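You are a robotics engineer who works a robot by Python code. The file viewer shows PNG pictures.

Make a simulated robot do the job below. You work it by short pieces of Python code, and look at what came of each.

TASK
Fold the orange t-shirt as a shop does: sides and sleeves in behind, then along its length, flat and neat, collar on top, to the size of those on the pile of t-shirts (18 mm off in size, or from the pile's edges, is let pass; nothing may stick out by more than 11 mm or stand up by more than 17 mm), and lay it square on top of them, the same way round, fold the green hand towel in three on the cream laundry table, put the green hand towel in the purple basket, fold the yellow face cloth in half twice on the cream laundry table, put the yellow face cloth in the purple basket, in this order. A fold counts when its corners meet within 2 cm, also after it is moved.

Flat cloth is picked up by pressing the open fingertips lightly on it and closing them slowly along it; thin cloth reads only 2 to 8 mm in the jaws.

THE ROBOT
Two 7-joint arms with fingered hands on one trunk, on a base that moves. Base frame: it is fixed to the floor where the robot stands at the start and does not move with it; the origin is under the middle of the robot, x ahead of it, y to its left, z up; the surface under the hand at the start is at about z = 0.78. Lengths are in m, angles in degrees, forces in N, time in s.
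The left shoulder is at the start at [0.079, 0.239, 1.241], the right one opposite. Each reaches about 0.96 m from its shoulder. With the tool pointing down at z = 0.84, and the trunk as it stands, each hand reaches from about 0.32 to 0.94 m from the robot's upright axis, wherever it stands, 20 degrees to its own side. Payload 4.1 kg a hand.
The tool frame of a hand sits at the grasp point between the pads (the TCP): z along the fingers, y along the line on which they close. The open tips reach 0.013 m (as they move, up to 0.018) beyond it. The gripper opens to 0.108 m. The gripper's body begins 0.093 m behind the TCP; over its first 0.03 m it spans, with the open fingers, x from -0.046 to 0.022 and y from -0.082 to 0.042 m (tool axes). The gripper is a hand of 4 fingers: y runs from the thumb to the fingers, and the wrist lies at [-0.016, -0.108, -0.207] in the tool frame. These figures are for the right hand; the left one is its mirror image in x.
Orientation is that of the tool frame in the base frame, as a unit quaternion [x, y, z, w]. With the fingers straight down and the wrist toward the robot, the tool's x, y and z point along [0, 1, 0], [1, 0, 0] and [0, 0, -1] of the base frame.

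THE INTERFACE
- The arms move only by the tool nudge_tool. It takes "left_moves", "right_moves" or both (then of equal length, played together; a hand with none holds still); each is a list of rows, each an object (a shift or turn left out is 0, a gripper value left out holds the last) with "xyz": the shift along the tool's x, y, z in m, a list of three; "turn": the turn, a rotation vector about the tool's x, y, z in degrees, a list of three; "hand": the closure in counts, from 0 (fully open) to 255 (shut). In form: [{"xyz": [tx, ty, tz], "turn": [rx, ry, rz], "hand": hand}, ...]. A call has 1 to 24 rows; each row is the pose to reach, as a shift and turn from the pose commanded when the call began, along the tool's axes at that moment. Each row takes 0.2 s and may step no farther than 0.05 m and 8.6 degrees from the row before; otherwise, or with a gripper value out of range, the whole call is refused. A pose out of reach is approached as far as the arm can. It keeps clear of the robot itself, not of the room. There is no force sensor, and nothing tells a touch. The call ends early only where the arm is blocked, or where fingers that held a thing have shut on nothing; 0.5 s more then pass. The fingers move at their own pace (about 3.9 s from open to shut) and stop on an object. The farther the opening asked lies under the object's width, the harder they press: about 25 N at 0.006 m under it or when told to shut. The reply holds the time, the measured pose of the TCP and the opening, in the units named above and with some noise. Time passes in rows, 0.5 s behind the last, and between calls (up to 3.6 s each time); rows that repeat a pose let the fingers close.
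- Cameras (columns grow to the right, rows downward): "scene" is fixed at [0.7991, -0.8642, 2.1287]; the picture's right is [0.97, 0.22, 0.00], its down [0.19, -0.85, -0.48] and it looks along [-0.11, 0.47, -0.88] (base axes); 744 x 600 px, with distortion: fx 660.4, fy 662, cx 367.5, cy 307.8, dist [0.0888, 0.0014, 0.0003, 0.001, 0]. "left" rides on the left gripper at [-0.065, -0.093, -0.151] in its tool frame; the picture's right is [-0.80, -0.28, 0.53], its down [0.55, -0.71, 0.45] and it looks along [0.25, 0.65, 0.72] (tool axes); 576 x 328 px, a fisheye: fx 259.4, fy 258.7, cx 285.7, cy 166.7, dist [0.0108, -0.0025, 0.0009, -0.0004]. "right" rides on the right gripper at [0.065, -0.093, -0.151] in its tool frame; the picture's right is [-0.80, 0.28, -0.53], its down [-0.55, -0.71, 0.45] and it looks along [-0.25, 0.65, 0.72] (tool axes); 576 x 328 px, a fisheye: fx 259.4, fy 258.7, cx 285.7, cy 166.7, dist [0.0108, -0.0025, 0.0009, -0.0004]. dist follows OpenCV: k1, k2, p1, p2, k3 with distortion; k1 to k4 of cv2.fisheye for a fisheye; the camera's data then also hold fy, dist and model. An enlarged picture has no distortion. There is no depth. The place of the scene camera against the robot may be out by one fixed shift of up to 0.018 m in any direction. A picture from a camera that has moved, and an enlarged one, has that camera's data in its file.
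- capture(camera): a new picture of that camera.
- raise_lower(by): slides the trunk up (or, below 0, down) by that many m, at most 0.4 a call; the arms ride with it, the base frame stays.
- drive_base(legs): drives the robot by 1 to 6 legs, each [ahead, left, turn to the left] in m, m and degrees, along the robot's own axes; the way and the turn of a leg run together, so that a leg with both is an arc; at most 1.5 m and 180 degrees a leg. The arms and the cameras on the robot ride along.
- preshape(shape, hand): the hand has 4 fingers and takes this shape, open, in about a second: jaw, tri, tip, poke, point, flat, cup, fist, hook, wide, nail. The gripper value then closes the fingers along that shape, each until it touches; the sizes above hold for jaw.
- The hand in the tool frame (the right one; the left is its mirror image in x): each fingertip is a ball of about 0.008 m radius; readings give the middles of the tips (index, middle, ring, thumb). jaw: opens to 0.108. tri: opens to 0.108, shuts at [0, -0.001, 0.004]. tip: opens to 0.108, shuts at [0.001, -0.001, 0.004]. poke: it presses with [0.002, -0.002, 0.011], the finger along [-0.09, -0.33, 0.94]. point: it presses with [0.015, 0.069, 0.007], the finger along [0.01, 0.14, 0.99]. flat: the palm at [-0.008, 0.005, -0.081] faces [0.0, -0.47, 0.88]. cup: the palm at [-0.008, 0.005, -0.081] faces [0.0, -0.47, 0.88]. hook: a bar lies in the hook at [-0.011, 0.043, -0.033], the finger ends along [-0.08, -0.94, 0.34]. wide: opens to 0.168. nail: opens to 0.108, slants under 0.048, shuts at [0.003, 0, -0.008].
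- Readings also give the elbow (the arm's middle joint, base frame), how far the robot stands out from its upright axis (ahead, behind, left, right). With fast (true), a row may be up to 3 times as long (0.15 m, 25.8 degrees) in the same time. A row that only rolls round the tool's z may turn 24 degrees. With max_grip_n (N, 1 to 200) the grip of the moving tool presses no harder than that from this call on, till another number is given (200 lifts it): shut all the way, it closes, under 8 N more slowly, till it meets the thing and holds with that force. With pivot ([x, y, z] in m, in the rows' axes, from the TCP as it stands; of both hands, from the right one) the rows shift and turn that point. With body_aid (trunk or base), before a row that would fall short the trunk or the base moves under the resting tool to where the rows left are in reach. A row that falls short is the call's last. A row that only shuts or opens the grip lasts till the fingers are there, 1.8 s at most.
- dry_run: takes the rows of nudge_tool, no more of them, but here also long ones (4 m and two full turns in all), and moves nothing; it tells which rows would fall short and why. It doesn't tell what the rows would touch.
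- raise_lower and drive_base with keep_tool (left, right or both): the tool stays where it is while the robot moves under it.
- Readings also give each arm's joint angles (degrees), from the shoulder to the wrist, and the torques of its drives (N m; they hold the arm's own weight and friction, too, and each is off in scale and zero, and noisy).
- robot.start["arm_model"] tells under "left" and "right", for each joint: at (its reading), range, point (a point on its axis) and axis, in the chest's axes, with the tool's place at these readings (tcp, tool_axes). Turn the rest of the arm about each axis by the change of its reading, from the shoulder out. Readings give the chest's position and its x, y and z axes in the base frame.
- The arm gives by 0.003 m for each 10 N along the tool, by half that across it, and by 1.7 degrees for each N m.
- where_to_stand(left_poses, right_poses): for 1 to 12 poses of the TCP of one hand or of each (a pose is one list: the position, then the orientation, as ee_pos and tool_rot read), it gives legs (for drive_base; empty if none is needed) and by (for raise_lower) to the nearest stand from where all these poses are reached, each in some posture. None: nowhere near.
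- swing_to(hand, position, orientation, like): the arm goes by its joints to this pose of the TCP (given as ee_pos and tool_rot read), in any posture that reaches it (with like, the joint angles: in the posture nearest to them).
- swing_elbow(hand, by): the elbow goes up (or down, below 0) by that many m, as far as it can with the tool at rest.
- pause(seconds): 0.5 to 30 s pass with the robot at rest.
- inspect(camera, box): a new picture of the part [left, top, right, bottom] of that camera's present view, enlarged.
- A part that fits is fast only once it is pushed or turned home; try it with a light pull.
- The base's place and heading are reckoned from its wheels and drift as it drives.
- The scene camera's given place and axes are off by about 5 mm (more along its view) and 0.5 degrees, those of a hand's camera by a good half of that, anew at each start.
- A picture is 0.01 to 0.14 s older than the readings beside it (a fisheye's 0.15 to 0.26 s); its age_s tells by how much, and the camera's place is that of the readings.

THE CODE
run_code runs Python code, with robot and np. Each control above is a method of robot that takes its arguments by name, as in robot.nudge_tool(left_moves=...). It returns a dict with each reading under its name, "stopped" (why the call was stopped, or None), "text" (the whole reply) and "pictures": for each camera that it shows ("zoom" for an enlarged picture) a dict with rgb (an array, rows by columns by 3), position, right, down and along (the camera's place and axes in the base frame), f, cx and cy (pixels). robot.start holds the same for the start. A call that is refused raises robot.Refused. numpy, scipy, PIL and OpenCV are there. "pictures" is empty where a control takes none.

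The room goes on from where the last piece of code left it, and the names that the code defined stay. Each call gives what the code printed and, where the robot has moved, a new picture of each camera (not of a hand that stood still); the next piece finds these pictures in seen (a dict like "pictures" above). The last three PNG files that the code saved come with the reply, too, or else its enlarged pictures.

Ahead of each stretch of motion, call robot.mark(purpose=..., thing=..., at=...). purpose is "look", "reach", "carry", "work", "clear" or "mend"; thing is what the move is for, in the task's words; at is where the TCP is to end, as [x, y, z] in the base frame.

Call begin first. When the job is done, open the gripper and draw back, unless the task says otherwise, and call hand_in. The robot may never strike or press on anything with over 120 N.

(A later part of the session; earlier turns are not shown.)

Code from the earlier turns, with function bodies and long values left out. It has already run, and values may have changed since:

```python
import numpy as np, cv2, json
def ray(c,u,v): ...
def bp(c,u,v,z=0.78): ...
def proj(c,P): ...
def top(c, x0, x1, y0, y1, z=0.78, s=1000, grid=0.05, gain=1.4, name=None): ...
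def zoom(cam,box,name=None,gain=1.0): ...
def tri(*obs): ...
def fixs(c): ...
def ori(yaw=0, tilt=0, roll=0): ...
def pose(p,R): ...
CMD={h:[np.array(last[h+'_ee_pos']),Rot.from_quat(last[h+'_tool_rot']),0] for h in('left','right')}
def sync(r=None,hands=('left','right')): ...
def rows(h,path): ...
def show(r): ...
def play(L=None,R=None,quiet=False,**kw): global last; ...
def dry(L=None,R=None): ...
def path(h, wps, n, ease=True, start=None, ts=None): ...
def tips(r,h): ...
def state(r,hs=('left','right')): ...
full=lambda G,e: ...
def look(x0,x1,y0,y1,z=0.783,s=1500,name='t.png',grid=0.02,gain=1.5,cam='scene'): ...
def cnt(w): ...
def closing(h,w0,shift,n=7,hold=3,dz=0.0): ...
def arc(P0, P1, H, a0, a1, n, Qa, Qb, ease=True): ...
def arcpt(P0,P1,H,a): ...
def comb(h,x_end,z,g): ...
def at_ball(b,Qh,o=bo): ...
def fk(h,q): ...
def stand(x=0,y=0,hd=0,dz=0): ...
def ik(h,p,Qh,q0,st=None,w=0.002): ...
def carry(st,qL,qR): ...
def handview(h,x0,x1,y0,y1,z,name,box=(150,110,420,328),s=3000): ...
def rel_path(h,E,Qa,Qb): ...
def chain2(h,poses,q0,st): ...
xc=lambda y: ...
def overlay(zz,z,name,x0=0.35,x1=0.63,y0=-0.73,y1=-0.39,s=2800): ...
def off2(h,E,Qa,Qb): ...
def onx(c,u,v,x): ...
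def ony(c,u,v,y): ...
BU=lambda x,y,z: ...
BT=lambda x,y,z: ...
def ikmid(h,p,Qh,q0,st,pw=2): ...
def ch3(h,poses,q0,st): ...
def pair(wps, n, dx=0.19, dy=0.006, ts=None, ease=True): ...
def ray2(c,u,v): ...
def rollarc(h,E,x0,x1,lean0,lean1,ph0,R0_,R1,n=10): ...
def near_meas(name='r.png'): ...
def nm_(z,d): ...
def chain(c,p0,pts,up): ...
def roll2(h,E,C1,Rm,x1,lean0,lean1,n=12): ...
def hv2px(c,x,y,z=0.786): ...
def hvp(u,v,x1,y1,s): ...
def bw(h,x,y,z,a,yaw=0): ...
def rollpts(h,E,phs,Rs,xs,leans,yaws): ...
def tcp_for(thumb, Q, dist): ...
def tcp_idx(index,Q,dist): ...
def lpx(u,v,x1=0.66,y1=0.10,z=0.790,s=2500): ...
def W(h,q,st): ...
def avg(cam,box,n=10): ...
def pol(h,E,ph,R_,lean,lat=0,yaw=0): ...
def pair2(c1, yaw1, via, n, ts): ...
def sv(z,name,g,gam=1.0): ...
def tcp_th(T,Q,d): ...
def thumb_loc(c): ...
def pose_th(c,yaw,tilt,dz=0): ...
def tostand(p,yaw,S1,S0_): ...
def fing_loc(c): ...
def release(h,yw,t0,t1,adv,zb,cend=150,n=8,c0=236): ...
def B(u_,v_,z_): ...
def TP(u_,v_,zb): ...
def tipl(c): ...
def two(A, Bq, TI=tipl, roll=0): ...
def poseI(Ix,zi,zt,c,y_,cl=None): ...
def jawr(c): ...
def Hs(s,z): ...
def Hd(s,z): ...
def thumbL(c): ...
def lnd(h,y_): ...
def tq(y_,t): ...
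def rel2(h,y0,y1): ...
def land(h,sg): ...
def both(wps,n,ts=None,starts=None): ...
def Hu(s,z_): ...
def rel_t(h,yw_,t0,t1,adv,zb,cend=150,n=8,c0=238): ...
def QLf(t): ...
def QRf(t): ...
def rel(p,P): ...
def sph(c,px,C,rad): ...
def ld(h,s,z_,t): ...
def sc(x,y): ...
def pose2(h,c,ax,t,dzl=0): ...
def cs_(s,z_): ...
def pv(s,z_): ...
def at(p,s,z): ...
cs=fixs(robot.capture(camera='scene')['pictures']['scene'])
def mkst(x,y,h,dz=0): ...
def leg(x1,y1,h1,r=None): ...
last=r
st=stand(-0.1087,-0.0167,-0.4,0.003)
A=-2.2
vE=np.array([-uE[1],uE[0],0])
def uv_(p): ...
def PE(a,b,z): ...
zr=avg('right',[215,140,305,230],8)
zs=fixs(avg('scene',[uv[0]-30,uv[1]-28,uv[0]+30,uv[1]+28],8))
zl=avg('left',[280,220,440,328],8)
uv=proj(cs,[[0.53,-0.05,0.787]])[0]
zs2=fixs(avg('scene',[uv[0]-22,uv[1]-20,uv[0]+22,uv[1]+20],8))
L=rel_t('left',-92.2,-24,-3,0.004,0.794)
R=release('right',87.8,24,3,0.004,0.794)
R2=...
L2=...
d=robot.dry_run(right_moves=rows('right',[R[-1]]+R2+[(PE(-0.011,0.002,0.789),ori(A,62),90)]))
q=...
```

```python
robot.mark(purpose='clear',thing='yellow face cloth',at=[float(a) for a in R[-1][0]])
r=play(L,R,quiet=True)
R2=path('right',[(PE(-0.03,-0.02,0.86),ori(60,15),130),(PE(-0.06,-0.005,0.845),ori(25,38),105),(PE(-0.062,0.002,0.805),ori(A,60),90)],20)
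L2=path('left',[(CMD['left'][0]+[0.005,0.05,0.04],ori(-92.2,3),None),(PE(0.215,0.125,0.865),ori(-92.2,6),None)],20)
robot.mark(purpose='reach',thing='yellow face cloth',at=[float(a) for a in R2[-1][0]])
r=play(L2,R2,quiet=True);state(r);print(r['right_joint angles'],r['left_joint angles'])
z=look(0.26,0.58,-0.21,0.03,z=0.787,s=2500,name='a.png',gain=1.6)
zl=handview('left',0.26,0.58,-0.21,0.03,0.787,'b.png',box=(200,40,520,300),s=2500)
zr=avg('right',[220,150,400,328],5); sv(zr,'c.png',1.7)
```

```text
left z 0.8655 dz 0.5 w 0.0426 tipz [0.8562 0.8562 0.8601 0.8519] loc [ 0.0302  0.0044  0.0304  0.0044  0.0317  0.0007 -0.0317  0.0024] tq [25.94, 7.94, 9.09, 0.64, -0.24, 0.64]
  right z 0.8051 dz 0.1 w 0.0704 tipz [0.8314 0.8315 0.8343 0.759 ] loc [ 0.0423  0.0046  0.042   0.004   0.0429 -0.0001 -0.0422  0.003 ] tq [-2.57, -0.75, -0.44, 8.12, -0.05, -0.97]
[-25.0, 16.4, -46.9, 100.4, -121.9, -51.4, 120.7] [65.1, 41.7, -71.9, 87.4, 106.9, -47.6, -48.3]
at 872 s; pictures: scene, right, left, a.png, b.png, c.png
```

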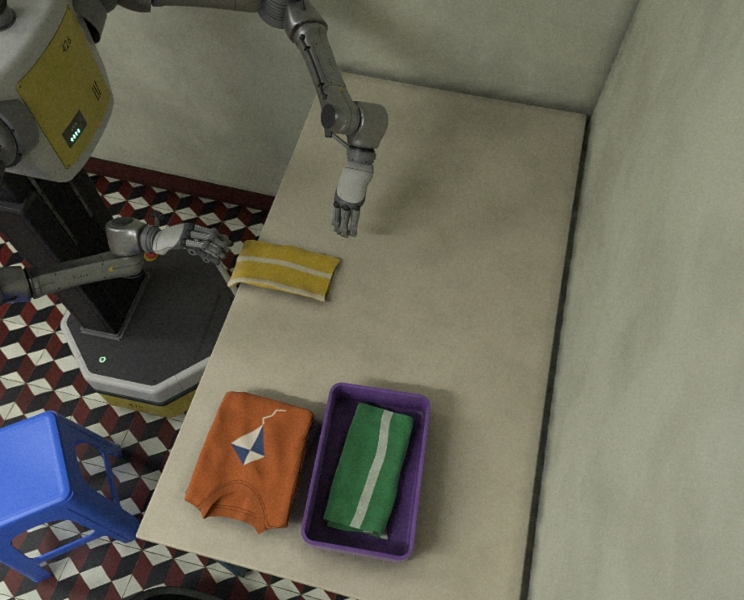

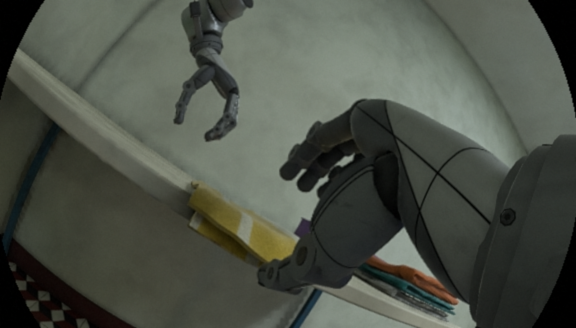

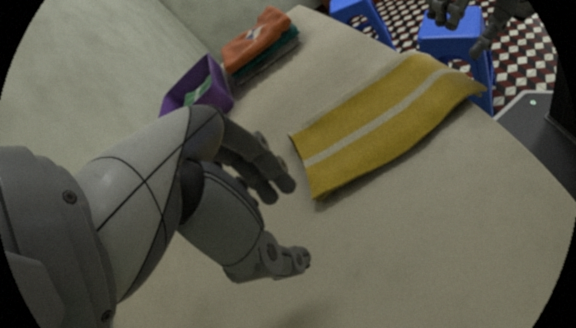

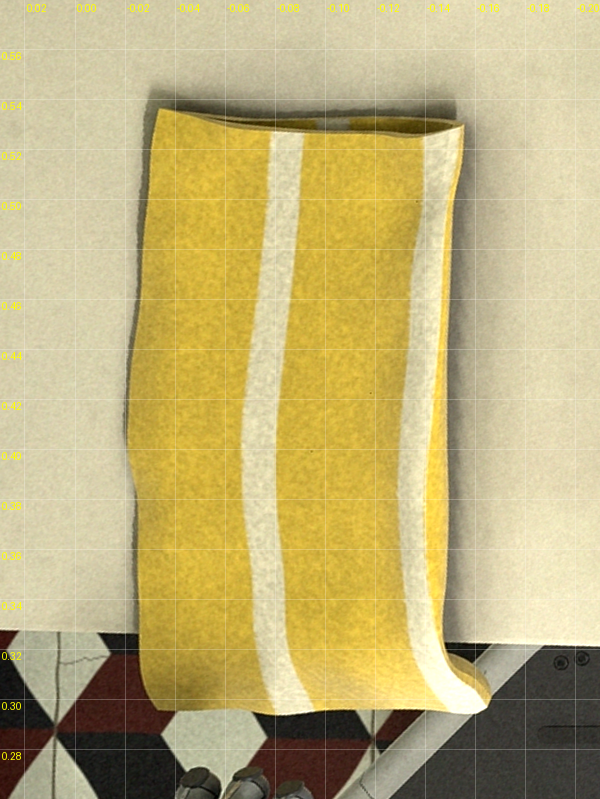

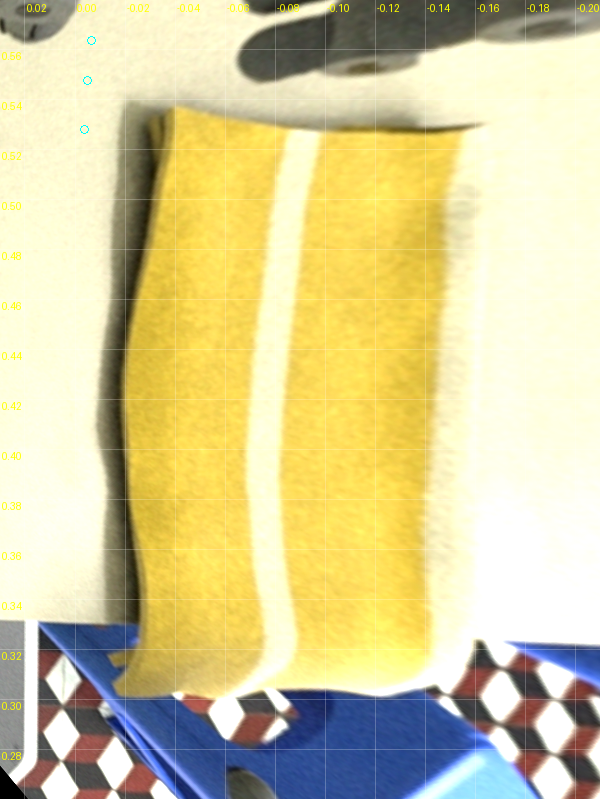

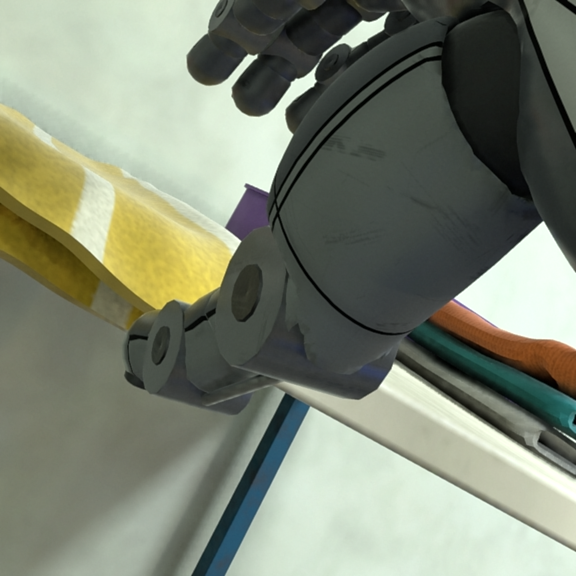

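```python
zr=avg('right',[170,165,290,285],8); sv(zr,'a.png',1.7)
uv=proj(cs,[[0.30,-0.085,0.775]])[0]
zs=fixs(avg('scene',[uv[0]-36,uv[1]-32,uv[0]+36,uv[1]+32],8)); sv(zs,'b.png',1.6)
zl=avg('left',[400,35,500,135],8); sv(zl,'c.png',1.8)
```

```text
at 872 s; pictures: a.png, b.png, c.png
```

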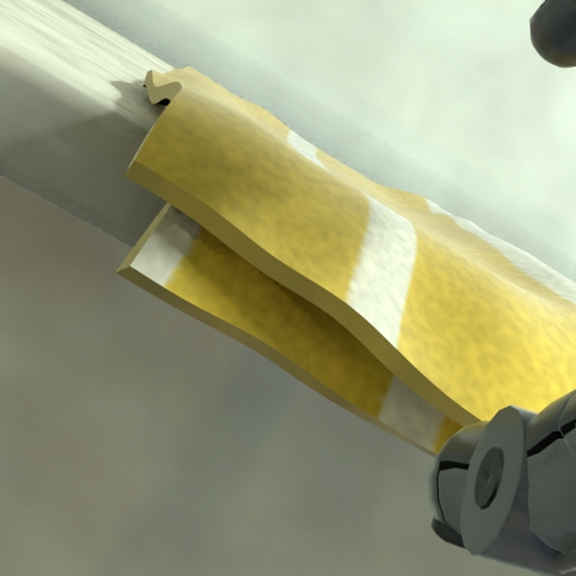

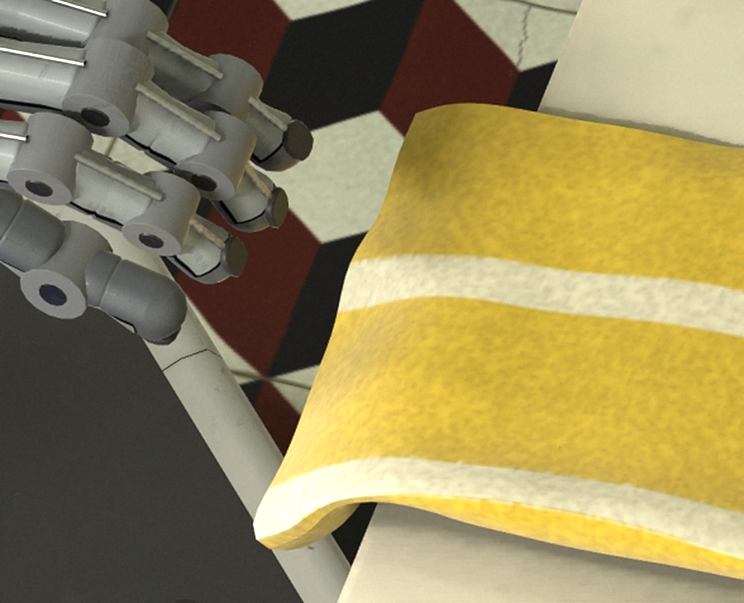

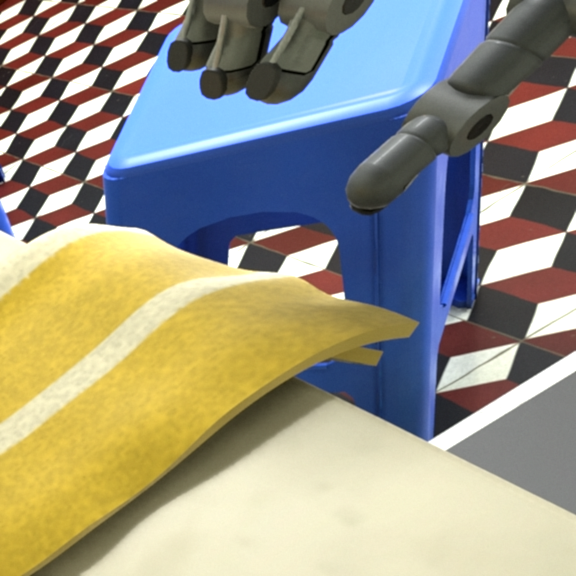

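```python
print('top corner',tri((zr,135,161),(zl,419,322)),tri((zr,135,161),(zs,416,114)))
print('bot corner',tri((zr,127,266),(zl,383,352)))
print('top stripe',tri((zr,346,303),(zs,353,259)),tri((zr,397,347),(zs,338,311)))
for x_ in (0.293,0.298,0.303):
    o,d_=ray(zr,378,418);p=o+d_*(x_-o[0])/d_[0];o,d_=ray(zr,432,450);p2=o+d_*(x_-o[0])/d_[0];print(x_,p,p2)
print('thumb',tips(last,'right')[3],proj(zr,[tips(last,'right')[3]]),proj(zs,[tips(last,'right')[3]]),proj(zl,[tips(last,'right')[3]]))
for uv in ((0,172),(128,246)):
    o,d_=ray(zr,*uv);print('table underside',o+d_*(0.322-o[0])/d_[0])
```

```text
top corner (array([ 0.293 , -0.0248,  0.7765]), array([0.0003, 0.0003])) (array([ 0.2924, -0.0259,  0.7763]), array([0.0009, 0.0009]))
bot corner (array([ 0.2932, -0.0343,  0.76  ]), array([0.0001, 0.0001]))
top stripe (array([ 0.2896, -0.0721,  0.7735]), array([0., 0.])) (array([ 0.2899, -0.0861,  0.7707]), array([0.0005, 0.0005]))
0.293 [ 0.293  -0.091   0.7572] [ 0.293  -0.1043  0.7566]
0.298 [ 0.298  -0.0928  0.7562] [ 0.298  -0.1064  0.7555]
0.303 [ 0.303  -0.0946  0.7552] [ 0.303  -0.1086  0.7545]
thumb [ 0.2386 -0.0883  0.767 ] [[471.3732 475.5093]] [[150.1073 287.3399]] [[390.309  176.1811]]
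table underside [ 0.322  -0.0063  0.7591]
table underside [ 0.322  -0.0352  0.7583]
at 872 s; pictures: none, as the robot has not moved
```

```python
robot.mark(purpose='reach',thing='yellow face cloth',at=[0.537,0.024,0.80])
r=robot.preshape(shape='point',hand='left');last=r;CMD['left'][2]=0
print(r['left_fingertips'],r['left_grip_width'],tips(r,'left'))
```

```text
[[-0.0136, 0.0713, -0.0018], [0.0115, -0.0092, -0.0554], [0.0261, -0.0109, -0.0646], [-0.0112, 0.0367, -0.0292]] 0.0 [[ 0.5223 -0.0445  0.8745]
 [ 0.5509  0.0399  0.9197]
 [ 0.5656  0.0419  0.9287]
 [ 0.5262 -0.0074  0.8983]]
at 874 s; pictures: scene, left
```

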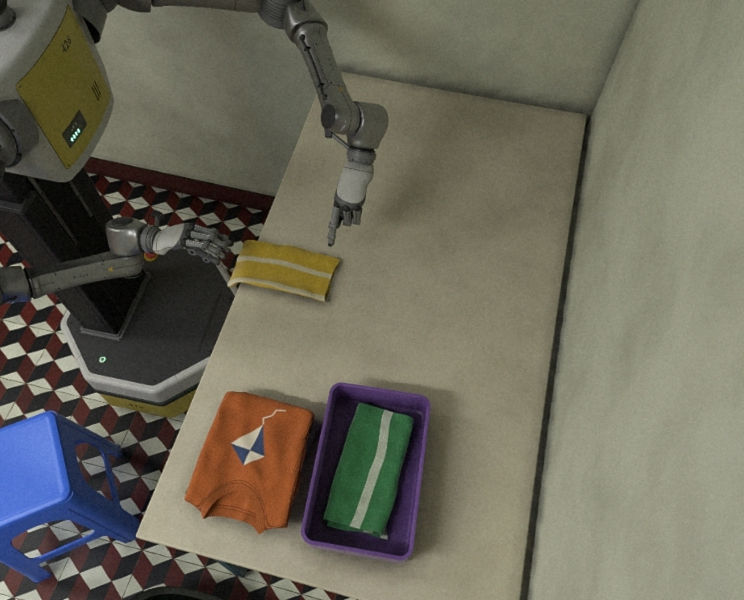

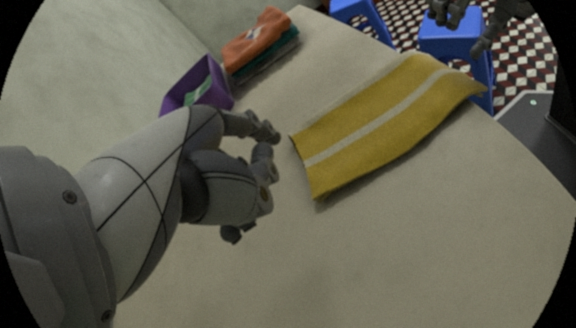

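```python
tipL=np.array([-0.0136,0.0713,-0.0018]);Qp=ori(-92.2,8)
pin=np.array([0.522,-0.046,0.7932])
Lp=path('left',[(pin+[0,0,0.02]-Qp.apply(tipL),Qp,None),(pin-Qp.apply(tipL),Qp,None)],9,ts=[0.6,1])
Qc=ori(A,62)
Rp=path('right',[((0.283,-0.088,0.779),Qc,None),((0.322,-0.089,0.7765),Qc,None)],9,ts=[0.5,1])
robot.mark(purpose='reach',thing='yellow face cloth',at=[0.322,-0.089,0.7765])
r=play(Lp,Rp,quiet=True);state(r);print(tips(r,'right'),tips(r,'left')[0])
zr=avg('right',[200,150,350,300],4); sv(zr,'a.png',1.7)
zl=avg('left',[230,60,530,260],4); sv(zl,'c.png',1.8)
```

```text
left z 0.7824 dz 0.9 w 0.0 tipz [0.7841 0.8314 0.8403 0.808 ] loc [ 0.0674  0.     -0.0084 -0.0588 -0.0106 -0.0681  0.0347 -0.0289] tq [24.1, 7.16, 7.66, 1.35, -0.07, 0.33]
  right z 0.7769 dz 0.4 w 0.0704 tipz [0.8041 0.804  0.8067 0.7303] loc [ 0.0423  0.0046  0.042   0.004   0.0429 -0.0001 -0.0422  0.003 ] tq [1.17, -2.17, 0.69, 7.62, 0.11, -0.98]
[[ 0.3461 -0.0808  0.8121]
 [ 0.3448 -0.0984  0.812 ]
 [ 0.3408 -0.1172  0.8147]
 [ 0.3044 -0.0918  0.7383]] [ 0.5202 -0.0435  0.7921]
at 876 s; pictures: scene, right, left, a.png, c.png
```

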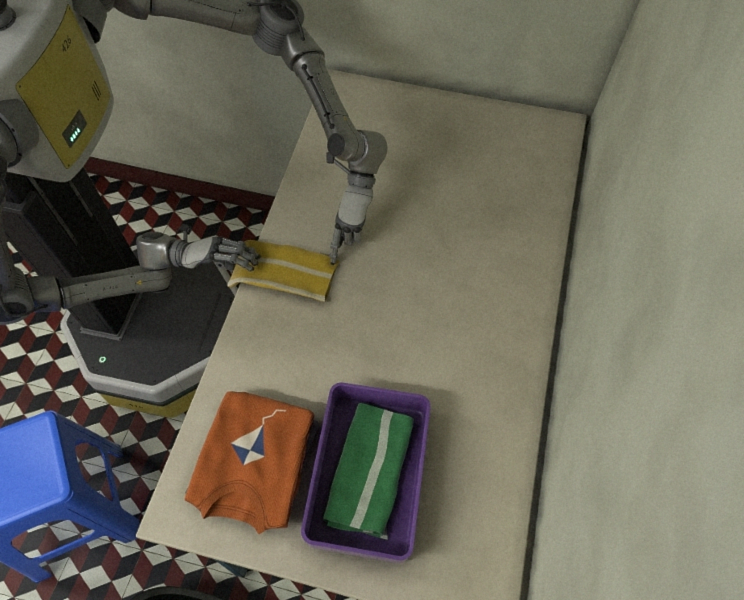

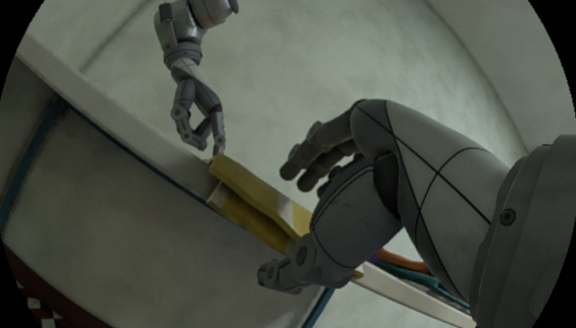

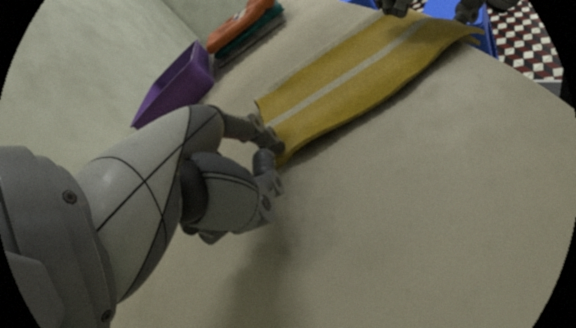

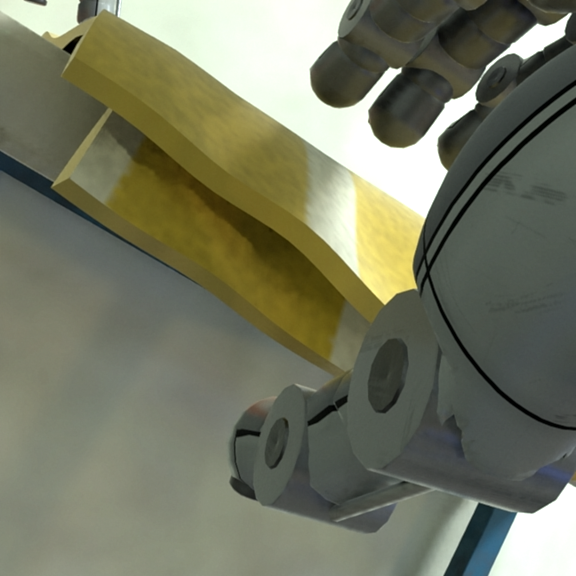

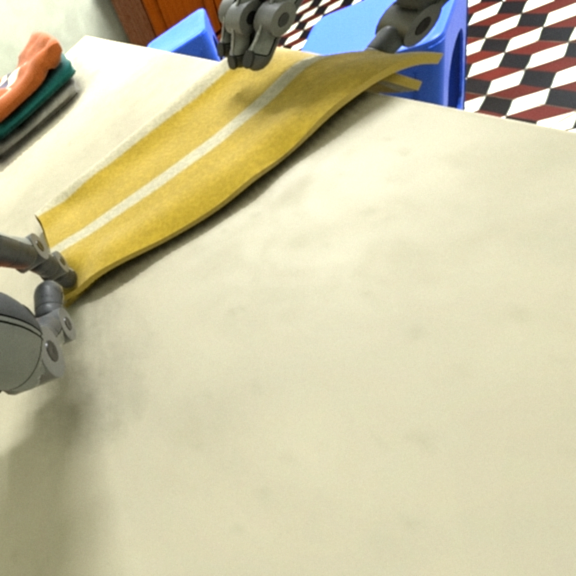

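```python
robot.mark(purpose='reach',thing='yellow face cloth',at=[0.309,-0.089,0.791])
p0=CMD['right'][0].copy();p1=np.array([0.309,-0.089,0.791])
Rp=[(p0+(p1-p0)*min(1,(i-0.3)/12),Qc,min(255,90+i*13.75)) for i in range(1,15)]
r=play(None,Rp,quiet=True,max_grip_n=14);state(r);print(tips(r,'right'))
zr=avg('right',[180,130,330,280],4); sv(zr,'a.png',1.7)
z=look(0.26,0.58,-0.21,0.03,z=0.787,s=2500,name='b.png',gain=1.6)
zl=avg('left',[370,0,510,100],4); sv(zl,'c.png',1.8)
```

```text
left z 0.7824 dz 0.9 w 0.1037 tipz [0.7845 0.8313 0.8402 0.8081] loc [ 0.0669 -0.0003 -0.0084 -0.0588 -0.0106 -0.0681  0.0347 -0.0289] tq [23.88, 7.78, 7.17, 0.81, -0.35, 0.37]
  right z 0.7921 dz 1.1 w 0.0 tipz [0.7856 0.7863 0.7862 0.7707] loc [ 0.0046  0.0054  0.0053  0.0052  0.0024 -0.0001 -0.0126  0.0048] tq [-1.79, -0.16, 0.16, 6.65, 0.3, -0.58]
[[ 0.3161 -0.0786  0.7936]
 [ 0.3153 -0.0994  0.7943]
 [ 0.3086 -0.1171  0.7942]
 [ 0.307  -0.089   0.7787]]
at 880 s; pictures: scene, right, left, a.png, b.png, c.png
```

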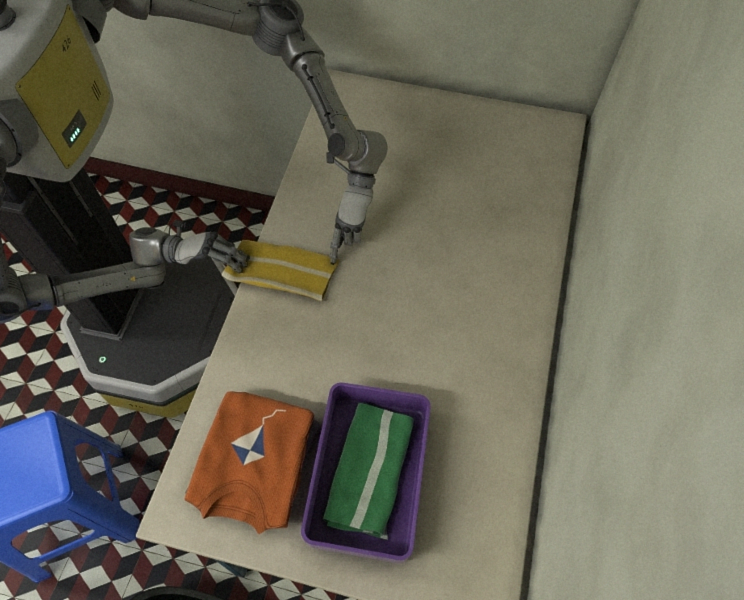

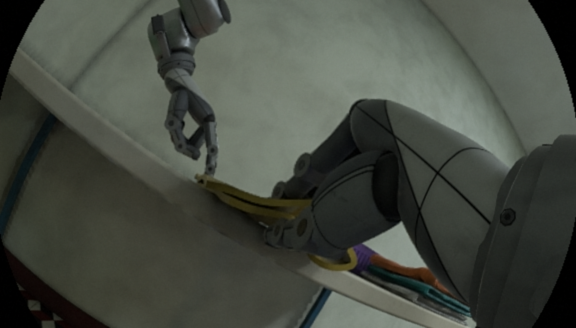

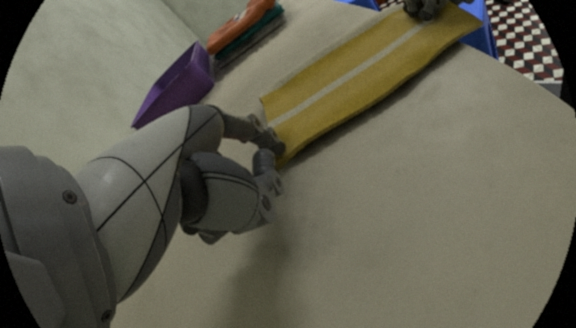

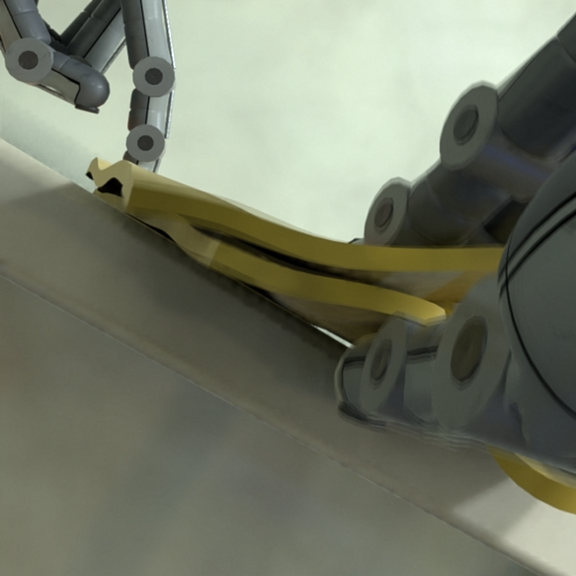

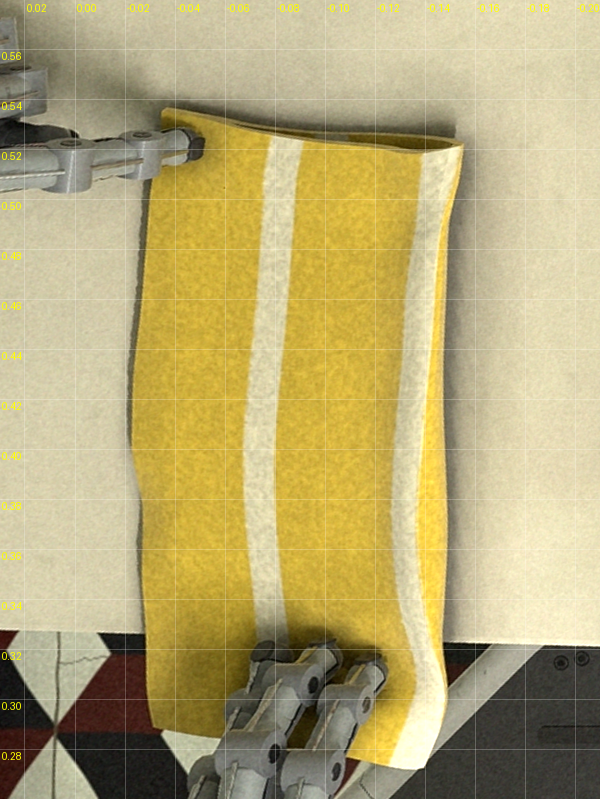

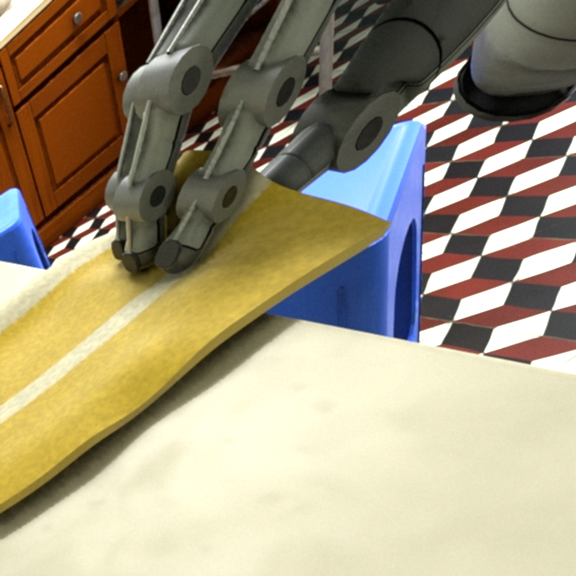

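```python
wp=[((0.322,-0.089,0.836),ori(-2.5,46),None),((0.357,-0.089,0.871),ori(-3,26),None),((0.405,-0.089,0.885),ori(-4,3),None),((0.448,-0.089,0.874),ori(-5,-19),None)]
Rp=path('right',wp,18)
d=robot.dry_run(right_moves=rows('right',Rp+[((0.483,-0.089,0.84),ori(-6,-33),None),((0.50,-0.089,0.807),ori(-6,-40),None)]));print(d['text'])
if 'every row' in d['text']:
    robot.mark(purpose='work',thing='yellow face cloth',at=[0.50,-0.089,0.807])
    r=play(None,Rp,quiet=True);state(r);print(r['right_joint angles'],r['right_elbow'])
    zr=avg('right',[170,110,400,328],4); sv(zr,'a.png',1.7)
    zl=avg('left',[240,20,440,200],4); sv(zl,'c.png',1.8)
    z=look(0.34,0.58,-0.20,0.06,z=0.787,s=2500,name='b.png',gain=1.6)
```

```text
every row is in reach
right fingertips at the last pose, as now bent (base frame): [[0.5, -0.079, 0.801], [0.5, -0.099, 0.8], [0.497, -0.117, 0.805], [0.486, -0.087, 0.812]]
  left z 0.7822 dz 0.7 w 0.0 tipz [0.7837 0.8311 0.84   0.8079] loc [ 0.0683  0.0005 -0.0084 -0.0588 -0.0106 -0.0681  0.0347 -0.0289] tq [24.21, 8.55, 7.38, 1.25, -0.29, 0.37]
  right z 0.874 dz 0.0 w 0.0 tipz [0.8616 0.8602 0.865  0.8662] loc [ 0.0021  0.0039  0.0041  0.0047 -0.0002  0.0011 -0.0143  0.0047] tq [21.21, -0.88, 5.87, 6.45, -0.48, 0.13]
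[30.9, 9.7, -34.8, 109.5, 14.2, -114.0, 52.3] [0.185, -0.286, 0.927]
at 884 s; pictures: scene, right, left, a.png, c.png, b.png
```

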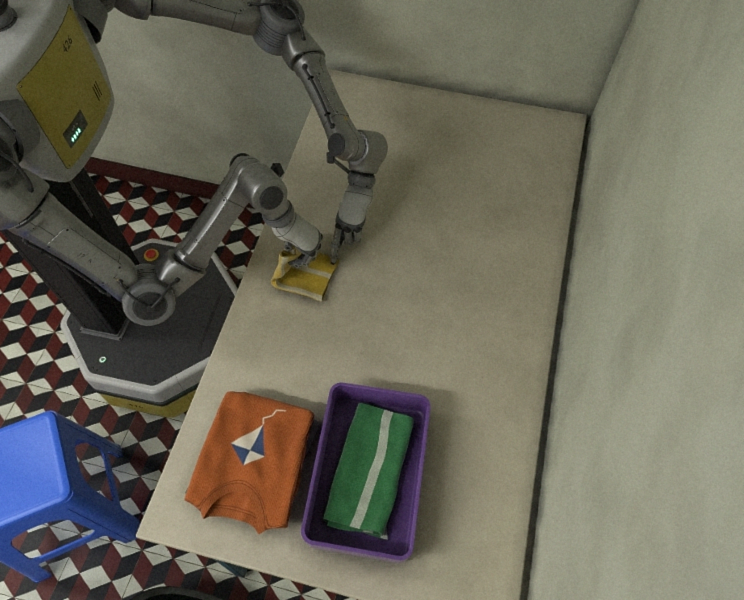

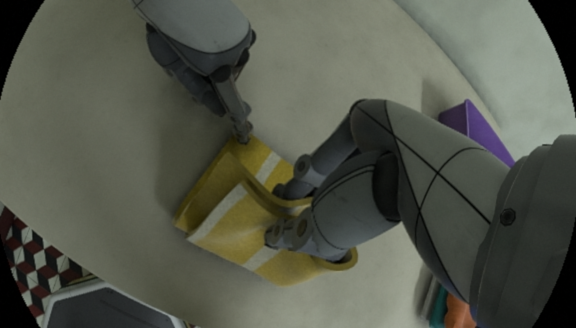

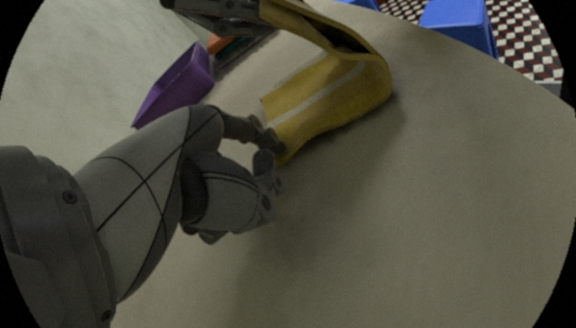

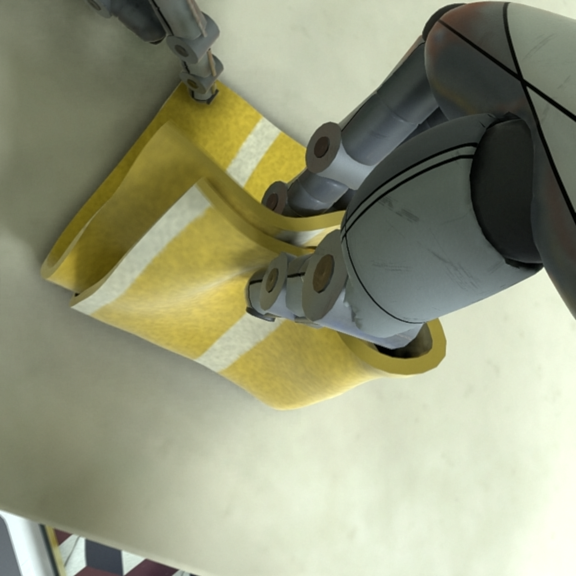

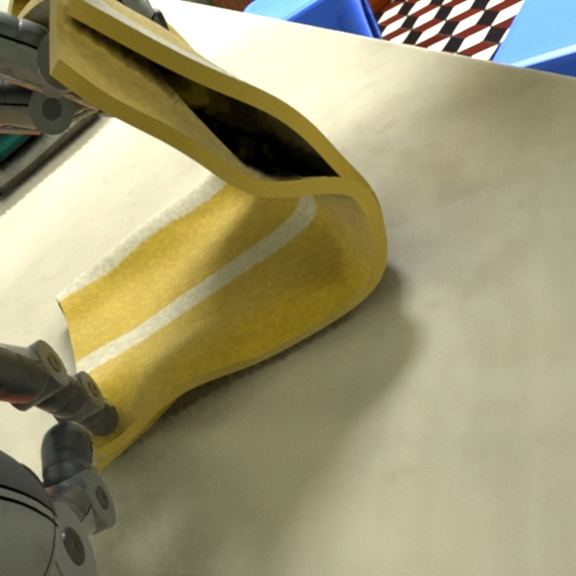

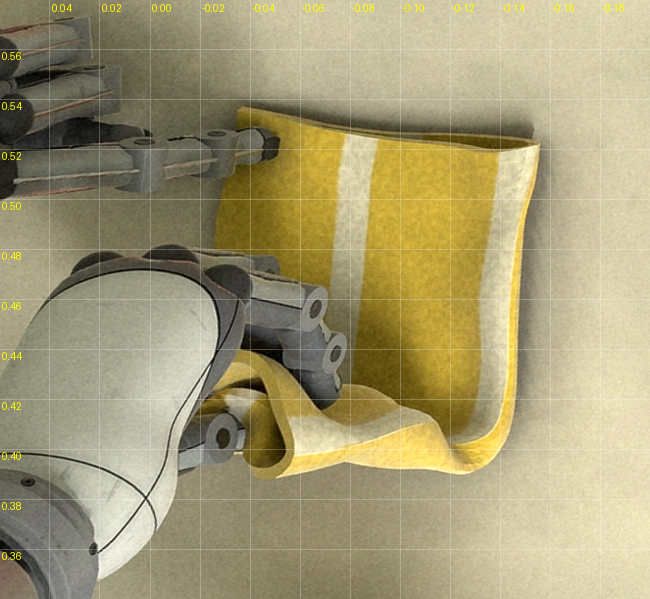

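```python
Rp=path('right',[((0.467,-0.089,0.856),ori(-6,-26),None),((0.480,-0.089,0.830),ori(-7,-32),None)],8)
r=play(None,Rp,quiet=True);state(r);print(r['right_joint angles'],r['right_elbow'],r['stopped'])
zr=avg('right',[170,110,400,328],4); sv(zr,'a.png',1.7)
zl=avg('left',[230,40,400,200],4); sv(zl,'c.png',1.8)
z=look(0.34,0.58,-0.20,0.06,z=0.787,s=2500,name='b.png',gain=1.6)
```

```text
left z 0.7826 dz 1.1 w 0.0 tipz [0.7842 0.8315 0.8404 0.8083] loc [ 0.0671  0.0003 -0.0084 -0.0588 -0.0106 -0.0681  0.0347 -0.0289] tq [23.32, 7.84, 7.07, 1.4, -0.27, 0.32]
  right z 0.8303 dz 0.3 w 0.0 tipz [0.8179 0.8162 0.8215 0.8259] loc [ 0.0021  0.0039  0.0041  0.0047 -0.0002  0.0011 -0.0143  0.0047] tq [25.04, 1.62, 7.72, 6.46, -0.51, 0.06]
[39.2, 14.3, -37.8, 92.8, 33.1, -108.2, 57.8] [0.232, -0.305, 0.9671] None
at 886 s; pictures: scene, right, a.png, c.png, b.png
```

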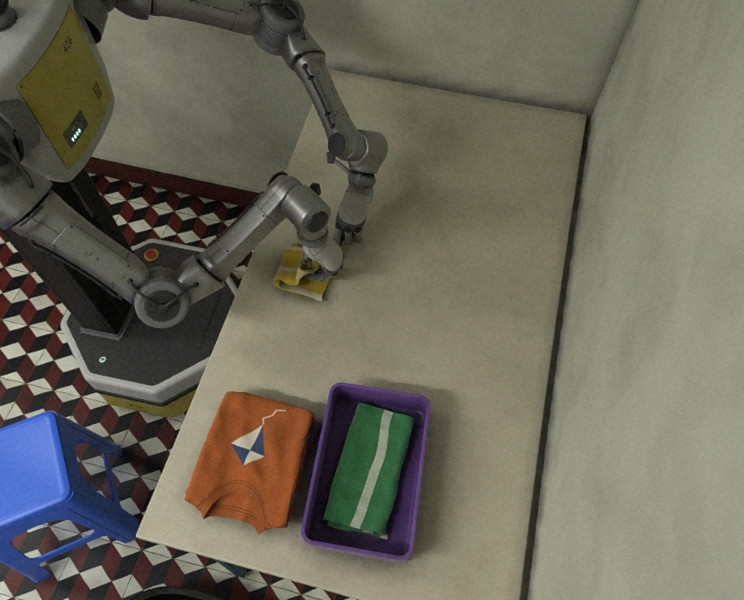

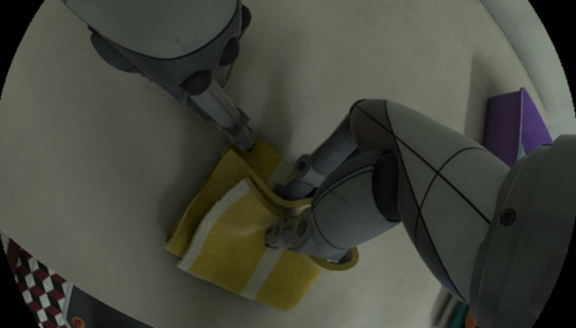

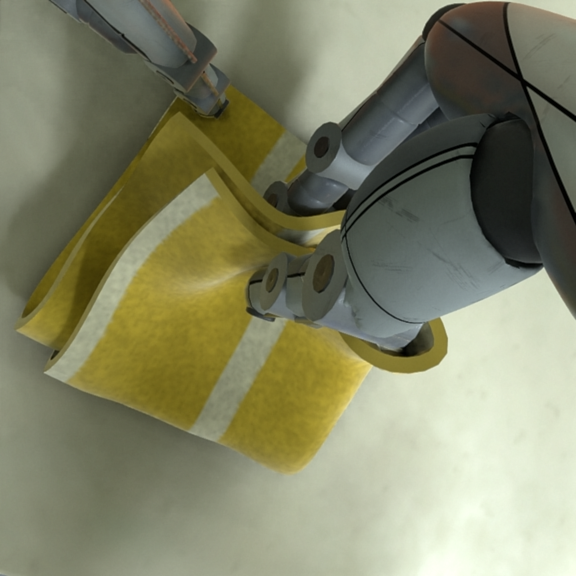

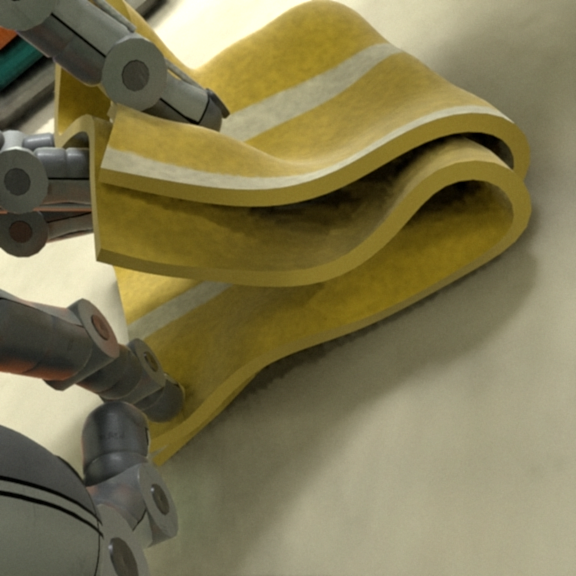

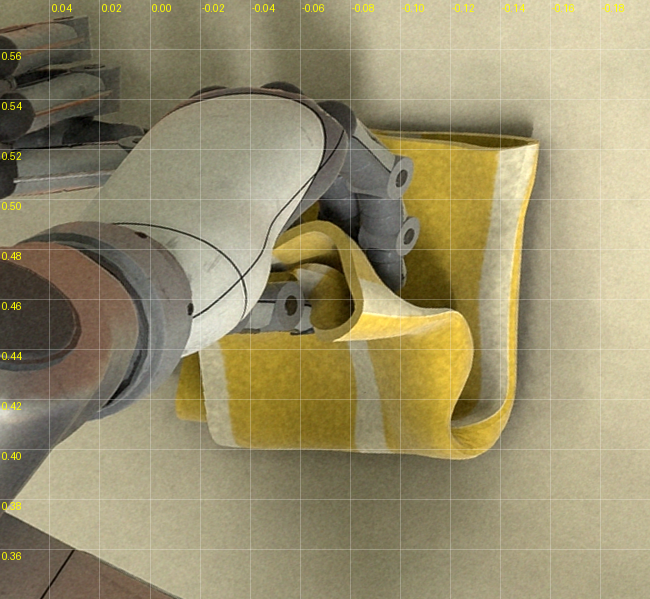

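```python
print('t2',tri((zl,98,252),(zr,180,114)),'b2',tri((zl,101,170),(zr,213,169)))
def onY(c_,pts,y):
    out=[]
    for i,(u_,v_) in enumerate(pts):
        o,d_=ray(c_,u_,v_);yy=y[i] if hasattr(y,'__len__') else y;out.append(o+d_*(yy-o[1])/d_[1])
    return np.array(out)
T=[(98,255),(180,270),(260,277),(320,272),(365,248),(400,212),(430,185),(465,172),(500,182),(521,208),(515,238),(480,262),(420,296),(340,330),(275,357),(240,385),(200,425),(160,462)]
yT=[-0.035,-0.033,-0.031,-0.029,-0.027,-0.025,-0.024,-0.023,-0.022,-0.022,-0.022,-0.022,-0.023,-0.025,-0.027,-0.029,-0.031,-0.034]
P=onY(zl,T,yT);s_=np.r_[0,np.cumsum(np.linalg.norm(np.diff(P,axis=0),axis=1))];print(np.c_[P,s_].round(4))
B=[(102,175),(180,190),(250,198),(310,193),(370,160),(420,132),(465,122),(505,133),(522,160),(515,178)]
P=onY(zl,B,np.linspace(-0.046,-0.032,10));s_=np.r_[0,np.cumsum(np.linalg.norm(np.diff(P,axis=0),axis=1))];print(np.c_[P,s_].round(4))
print('loops',tri((zl,521,205),(zr,18,330)),tri((zl,522,160),(zr,46,372)))
print('tube end',proj(zr,[[0.48,-0.13,0.86]]),[bp(z,*proj(z,[[0.46,-0.075,0.787]])[0],zz_) for zz_ in(0.85,0.86,0.87)], tri((zr,400,372),(z,*proj(z,[[0.445,-0.078,0.787]])[0])))
```

```text
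t2 (array([ 0.5055, -0.0337,  0.8426]), array([0.0002, 0.0002])) b2 (array([ 0.4941, -0.049 ,  0.8518]), array([0.0004, 0.0004]))
[[ 0.506  -0.035   0.8414  0.    ]
 [ 0.4928 -0.033   0.8255  0.0208]
 [ 0.478  -0.031   0.8109  0.0417]
 [ 0.465  -0.029   0.8024  0.0573]
 [ 0.4528 -0.027   0.8014  0.0697]
 [ 0.4418 -0.025   0.8051  0.0815]
 [ 0.4332 -0.024   0.8068  0.0904]
 [ 0.4251 -0.023   0.8045  0.0989]
 [ 0.419  -0.022   0.7967  0.1088]
 [ 0.4167 -0.022   0.7863  0.1194]
 [ 0.4207 -0.022   0.7794  0.1274]
 [ 0.4308 -0.022   0.7797  0.1375]
 [ 0.4476 -0.023   0.7814  0.1543]
 [ 0.4692 -0.025   0.7863  0.1766]
 [ 0.4872 -0.027   0.7904  0.1952]
 [ 0.4996 -0.029   0.7882  0.208 ]
 [ 0.5162 -0.031   0.7835  0.2253]
 [ 0.5337 -0.034   0.7787  0.2437]]
[[ 0.494  -0.046   0.8518  0.    ]
 [ 0.4813 -0.0444  0.8368  0.0197]
 [ 0.4685 -0.0429  0.824   0.0379]
 [ 0.4556 -0.0413  0.8153  0.0535]
 [ 0.4393 -0.0398  0.8131  0.0701]
 [ 0.4261 -0.0382  0.8116  0.0834]
 [ 0.4161 -0.0367  0.807   0.0945]
 [ 0.4089 -0.0351  0.7982  0.1059]
 [ 0.408  -0.0336  0.7895  0.1149]
 [ 0.4117 -0.032   0.7874  0.1194]]
loops (array([ 0.4143, -0.02  ,  0.7895]), array([0.003, 0.003])) (array([ 0.4036, -0.0362,  0.7886]), array([0.0035, 0.0035]))
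tube end [[422.4137 319.8113]] [array([ 0.4758, -0.1124,  0.85  ]), array([ 0.4783, -0.1183,  0.86  ]), array([ 0.4808, -0.1242,  0.87  ])] (array([ 0.4646, -0.1248,  0.8664]), array([0.0011, 0.0011]))
at 886 s; pictures: none, as the robot has not moved
```

```python
pL=CMD['left'][0].copy()
Lp=path('left',[(pL+[0,0.002,0.012],Qp,None),(pL+[0.028,0.035,0.022],Qp,None)],5,ts=[0.4,1])
Lp+=[Lp[-1]]*5
Rp=[(CMD['right'][0].copy(),CMD['right'][1],None)]*3+path('right',[((0.493,-0.089,0.818),ori(-6.5,-37),None),((0.501,-0.089,0.809),ori(-6,-40),None)],7)
r=play(Lp,Rp,quiet=True);state(r);print(r['right_joint angles'],r['stopped'],tips(r,'right'))
zr=avg('right',[170,110,400,328],4); sv(zr,'a.png',1.7)
zl=avg('left',[250,60,410,220],4); sv(zl,'c.png',1.8)
z=look(0.34,0.58,-0.20,0.06,z=0.787,s=2500,name='b.png',gain=1.6)
```

```text
left z 0.8035 dz 0.0 w 0.0 tipz [0.805  0.8525 0.8614 0.829 ] loc [ 0.0675  0.0001 -0.0084 -0.0588 -0.0106 -0.0681  0.0347 -0.0289] tq [25.7, 9.12, 8.16, 1.7, 0.05, 0.46]
  right z 0.8093 dz 0.3 w 0.0 tipz [0.797  0.7951 0.8006 0.8068] loc [ 0.0021  0.0039  0.0041  0.0047 -0.0002  0.0011 -0.0143  0.0047] tq [27.47, 3.15, 7.64, 6.2, -0.43, -0.07]
[44.4, 13.4, -38.2, 79.0, 40.9, -104.9, 53.3] None [[ 0.5008 -0.0785  0.805 ]
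 [ 0.4998 -0.0974  0.8031]
 [ 0.4969 -0.1165  0.8086]
 [ 0.4867 -0.0867  0.8148]]
at 889 s; pictures: scene, right, left, a.png, c.png, b.png
```

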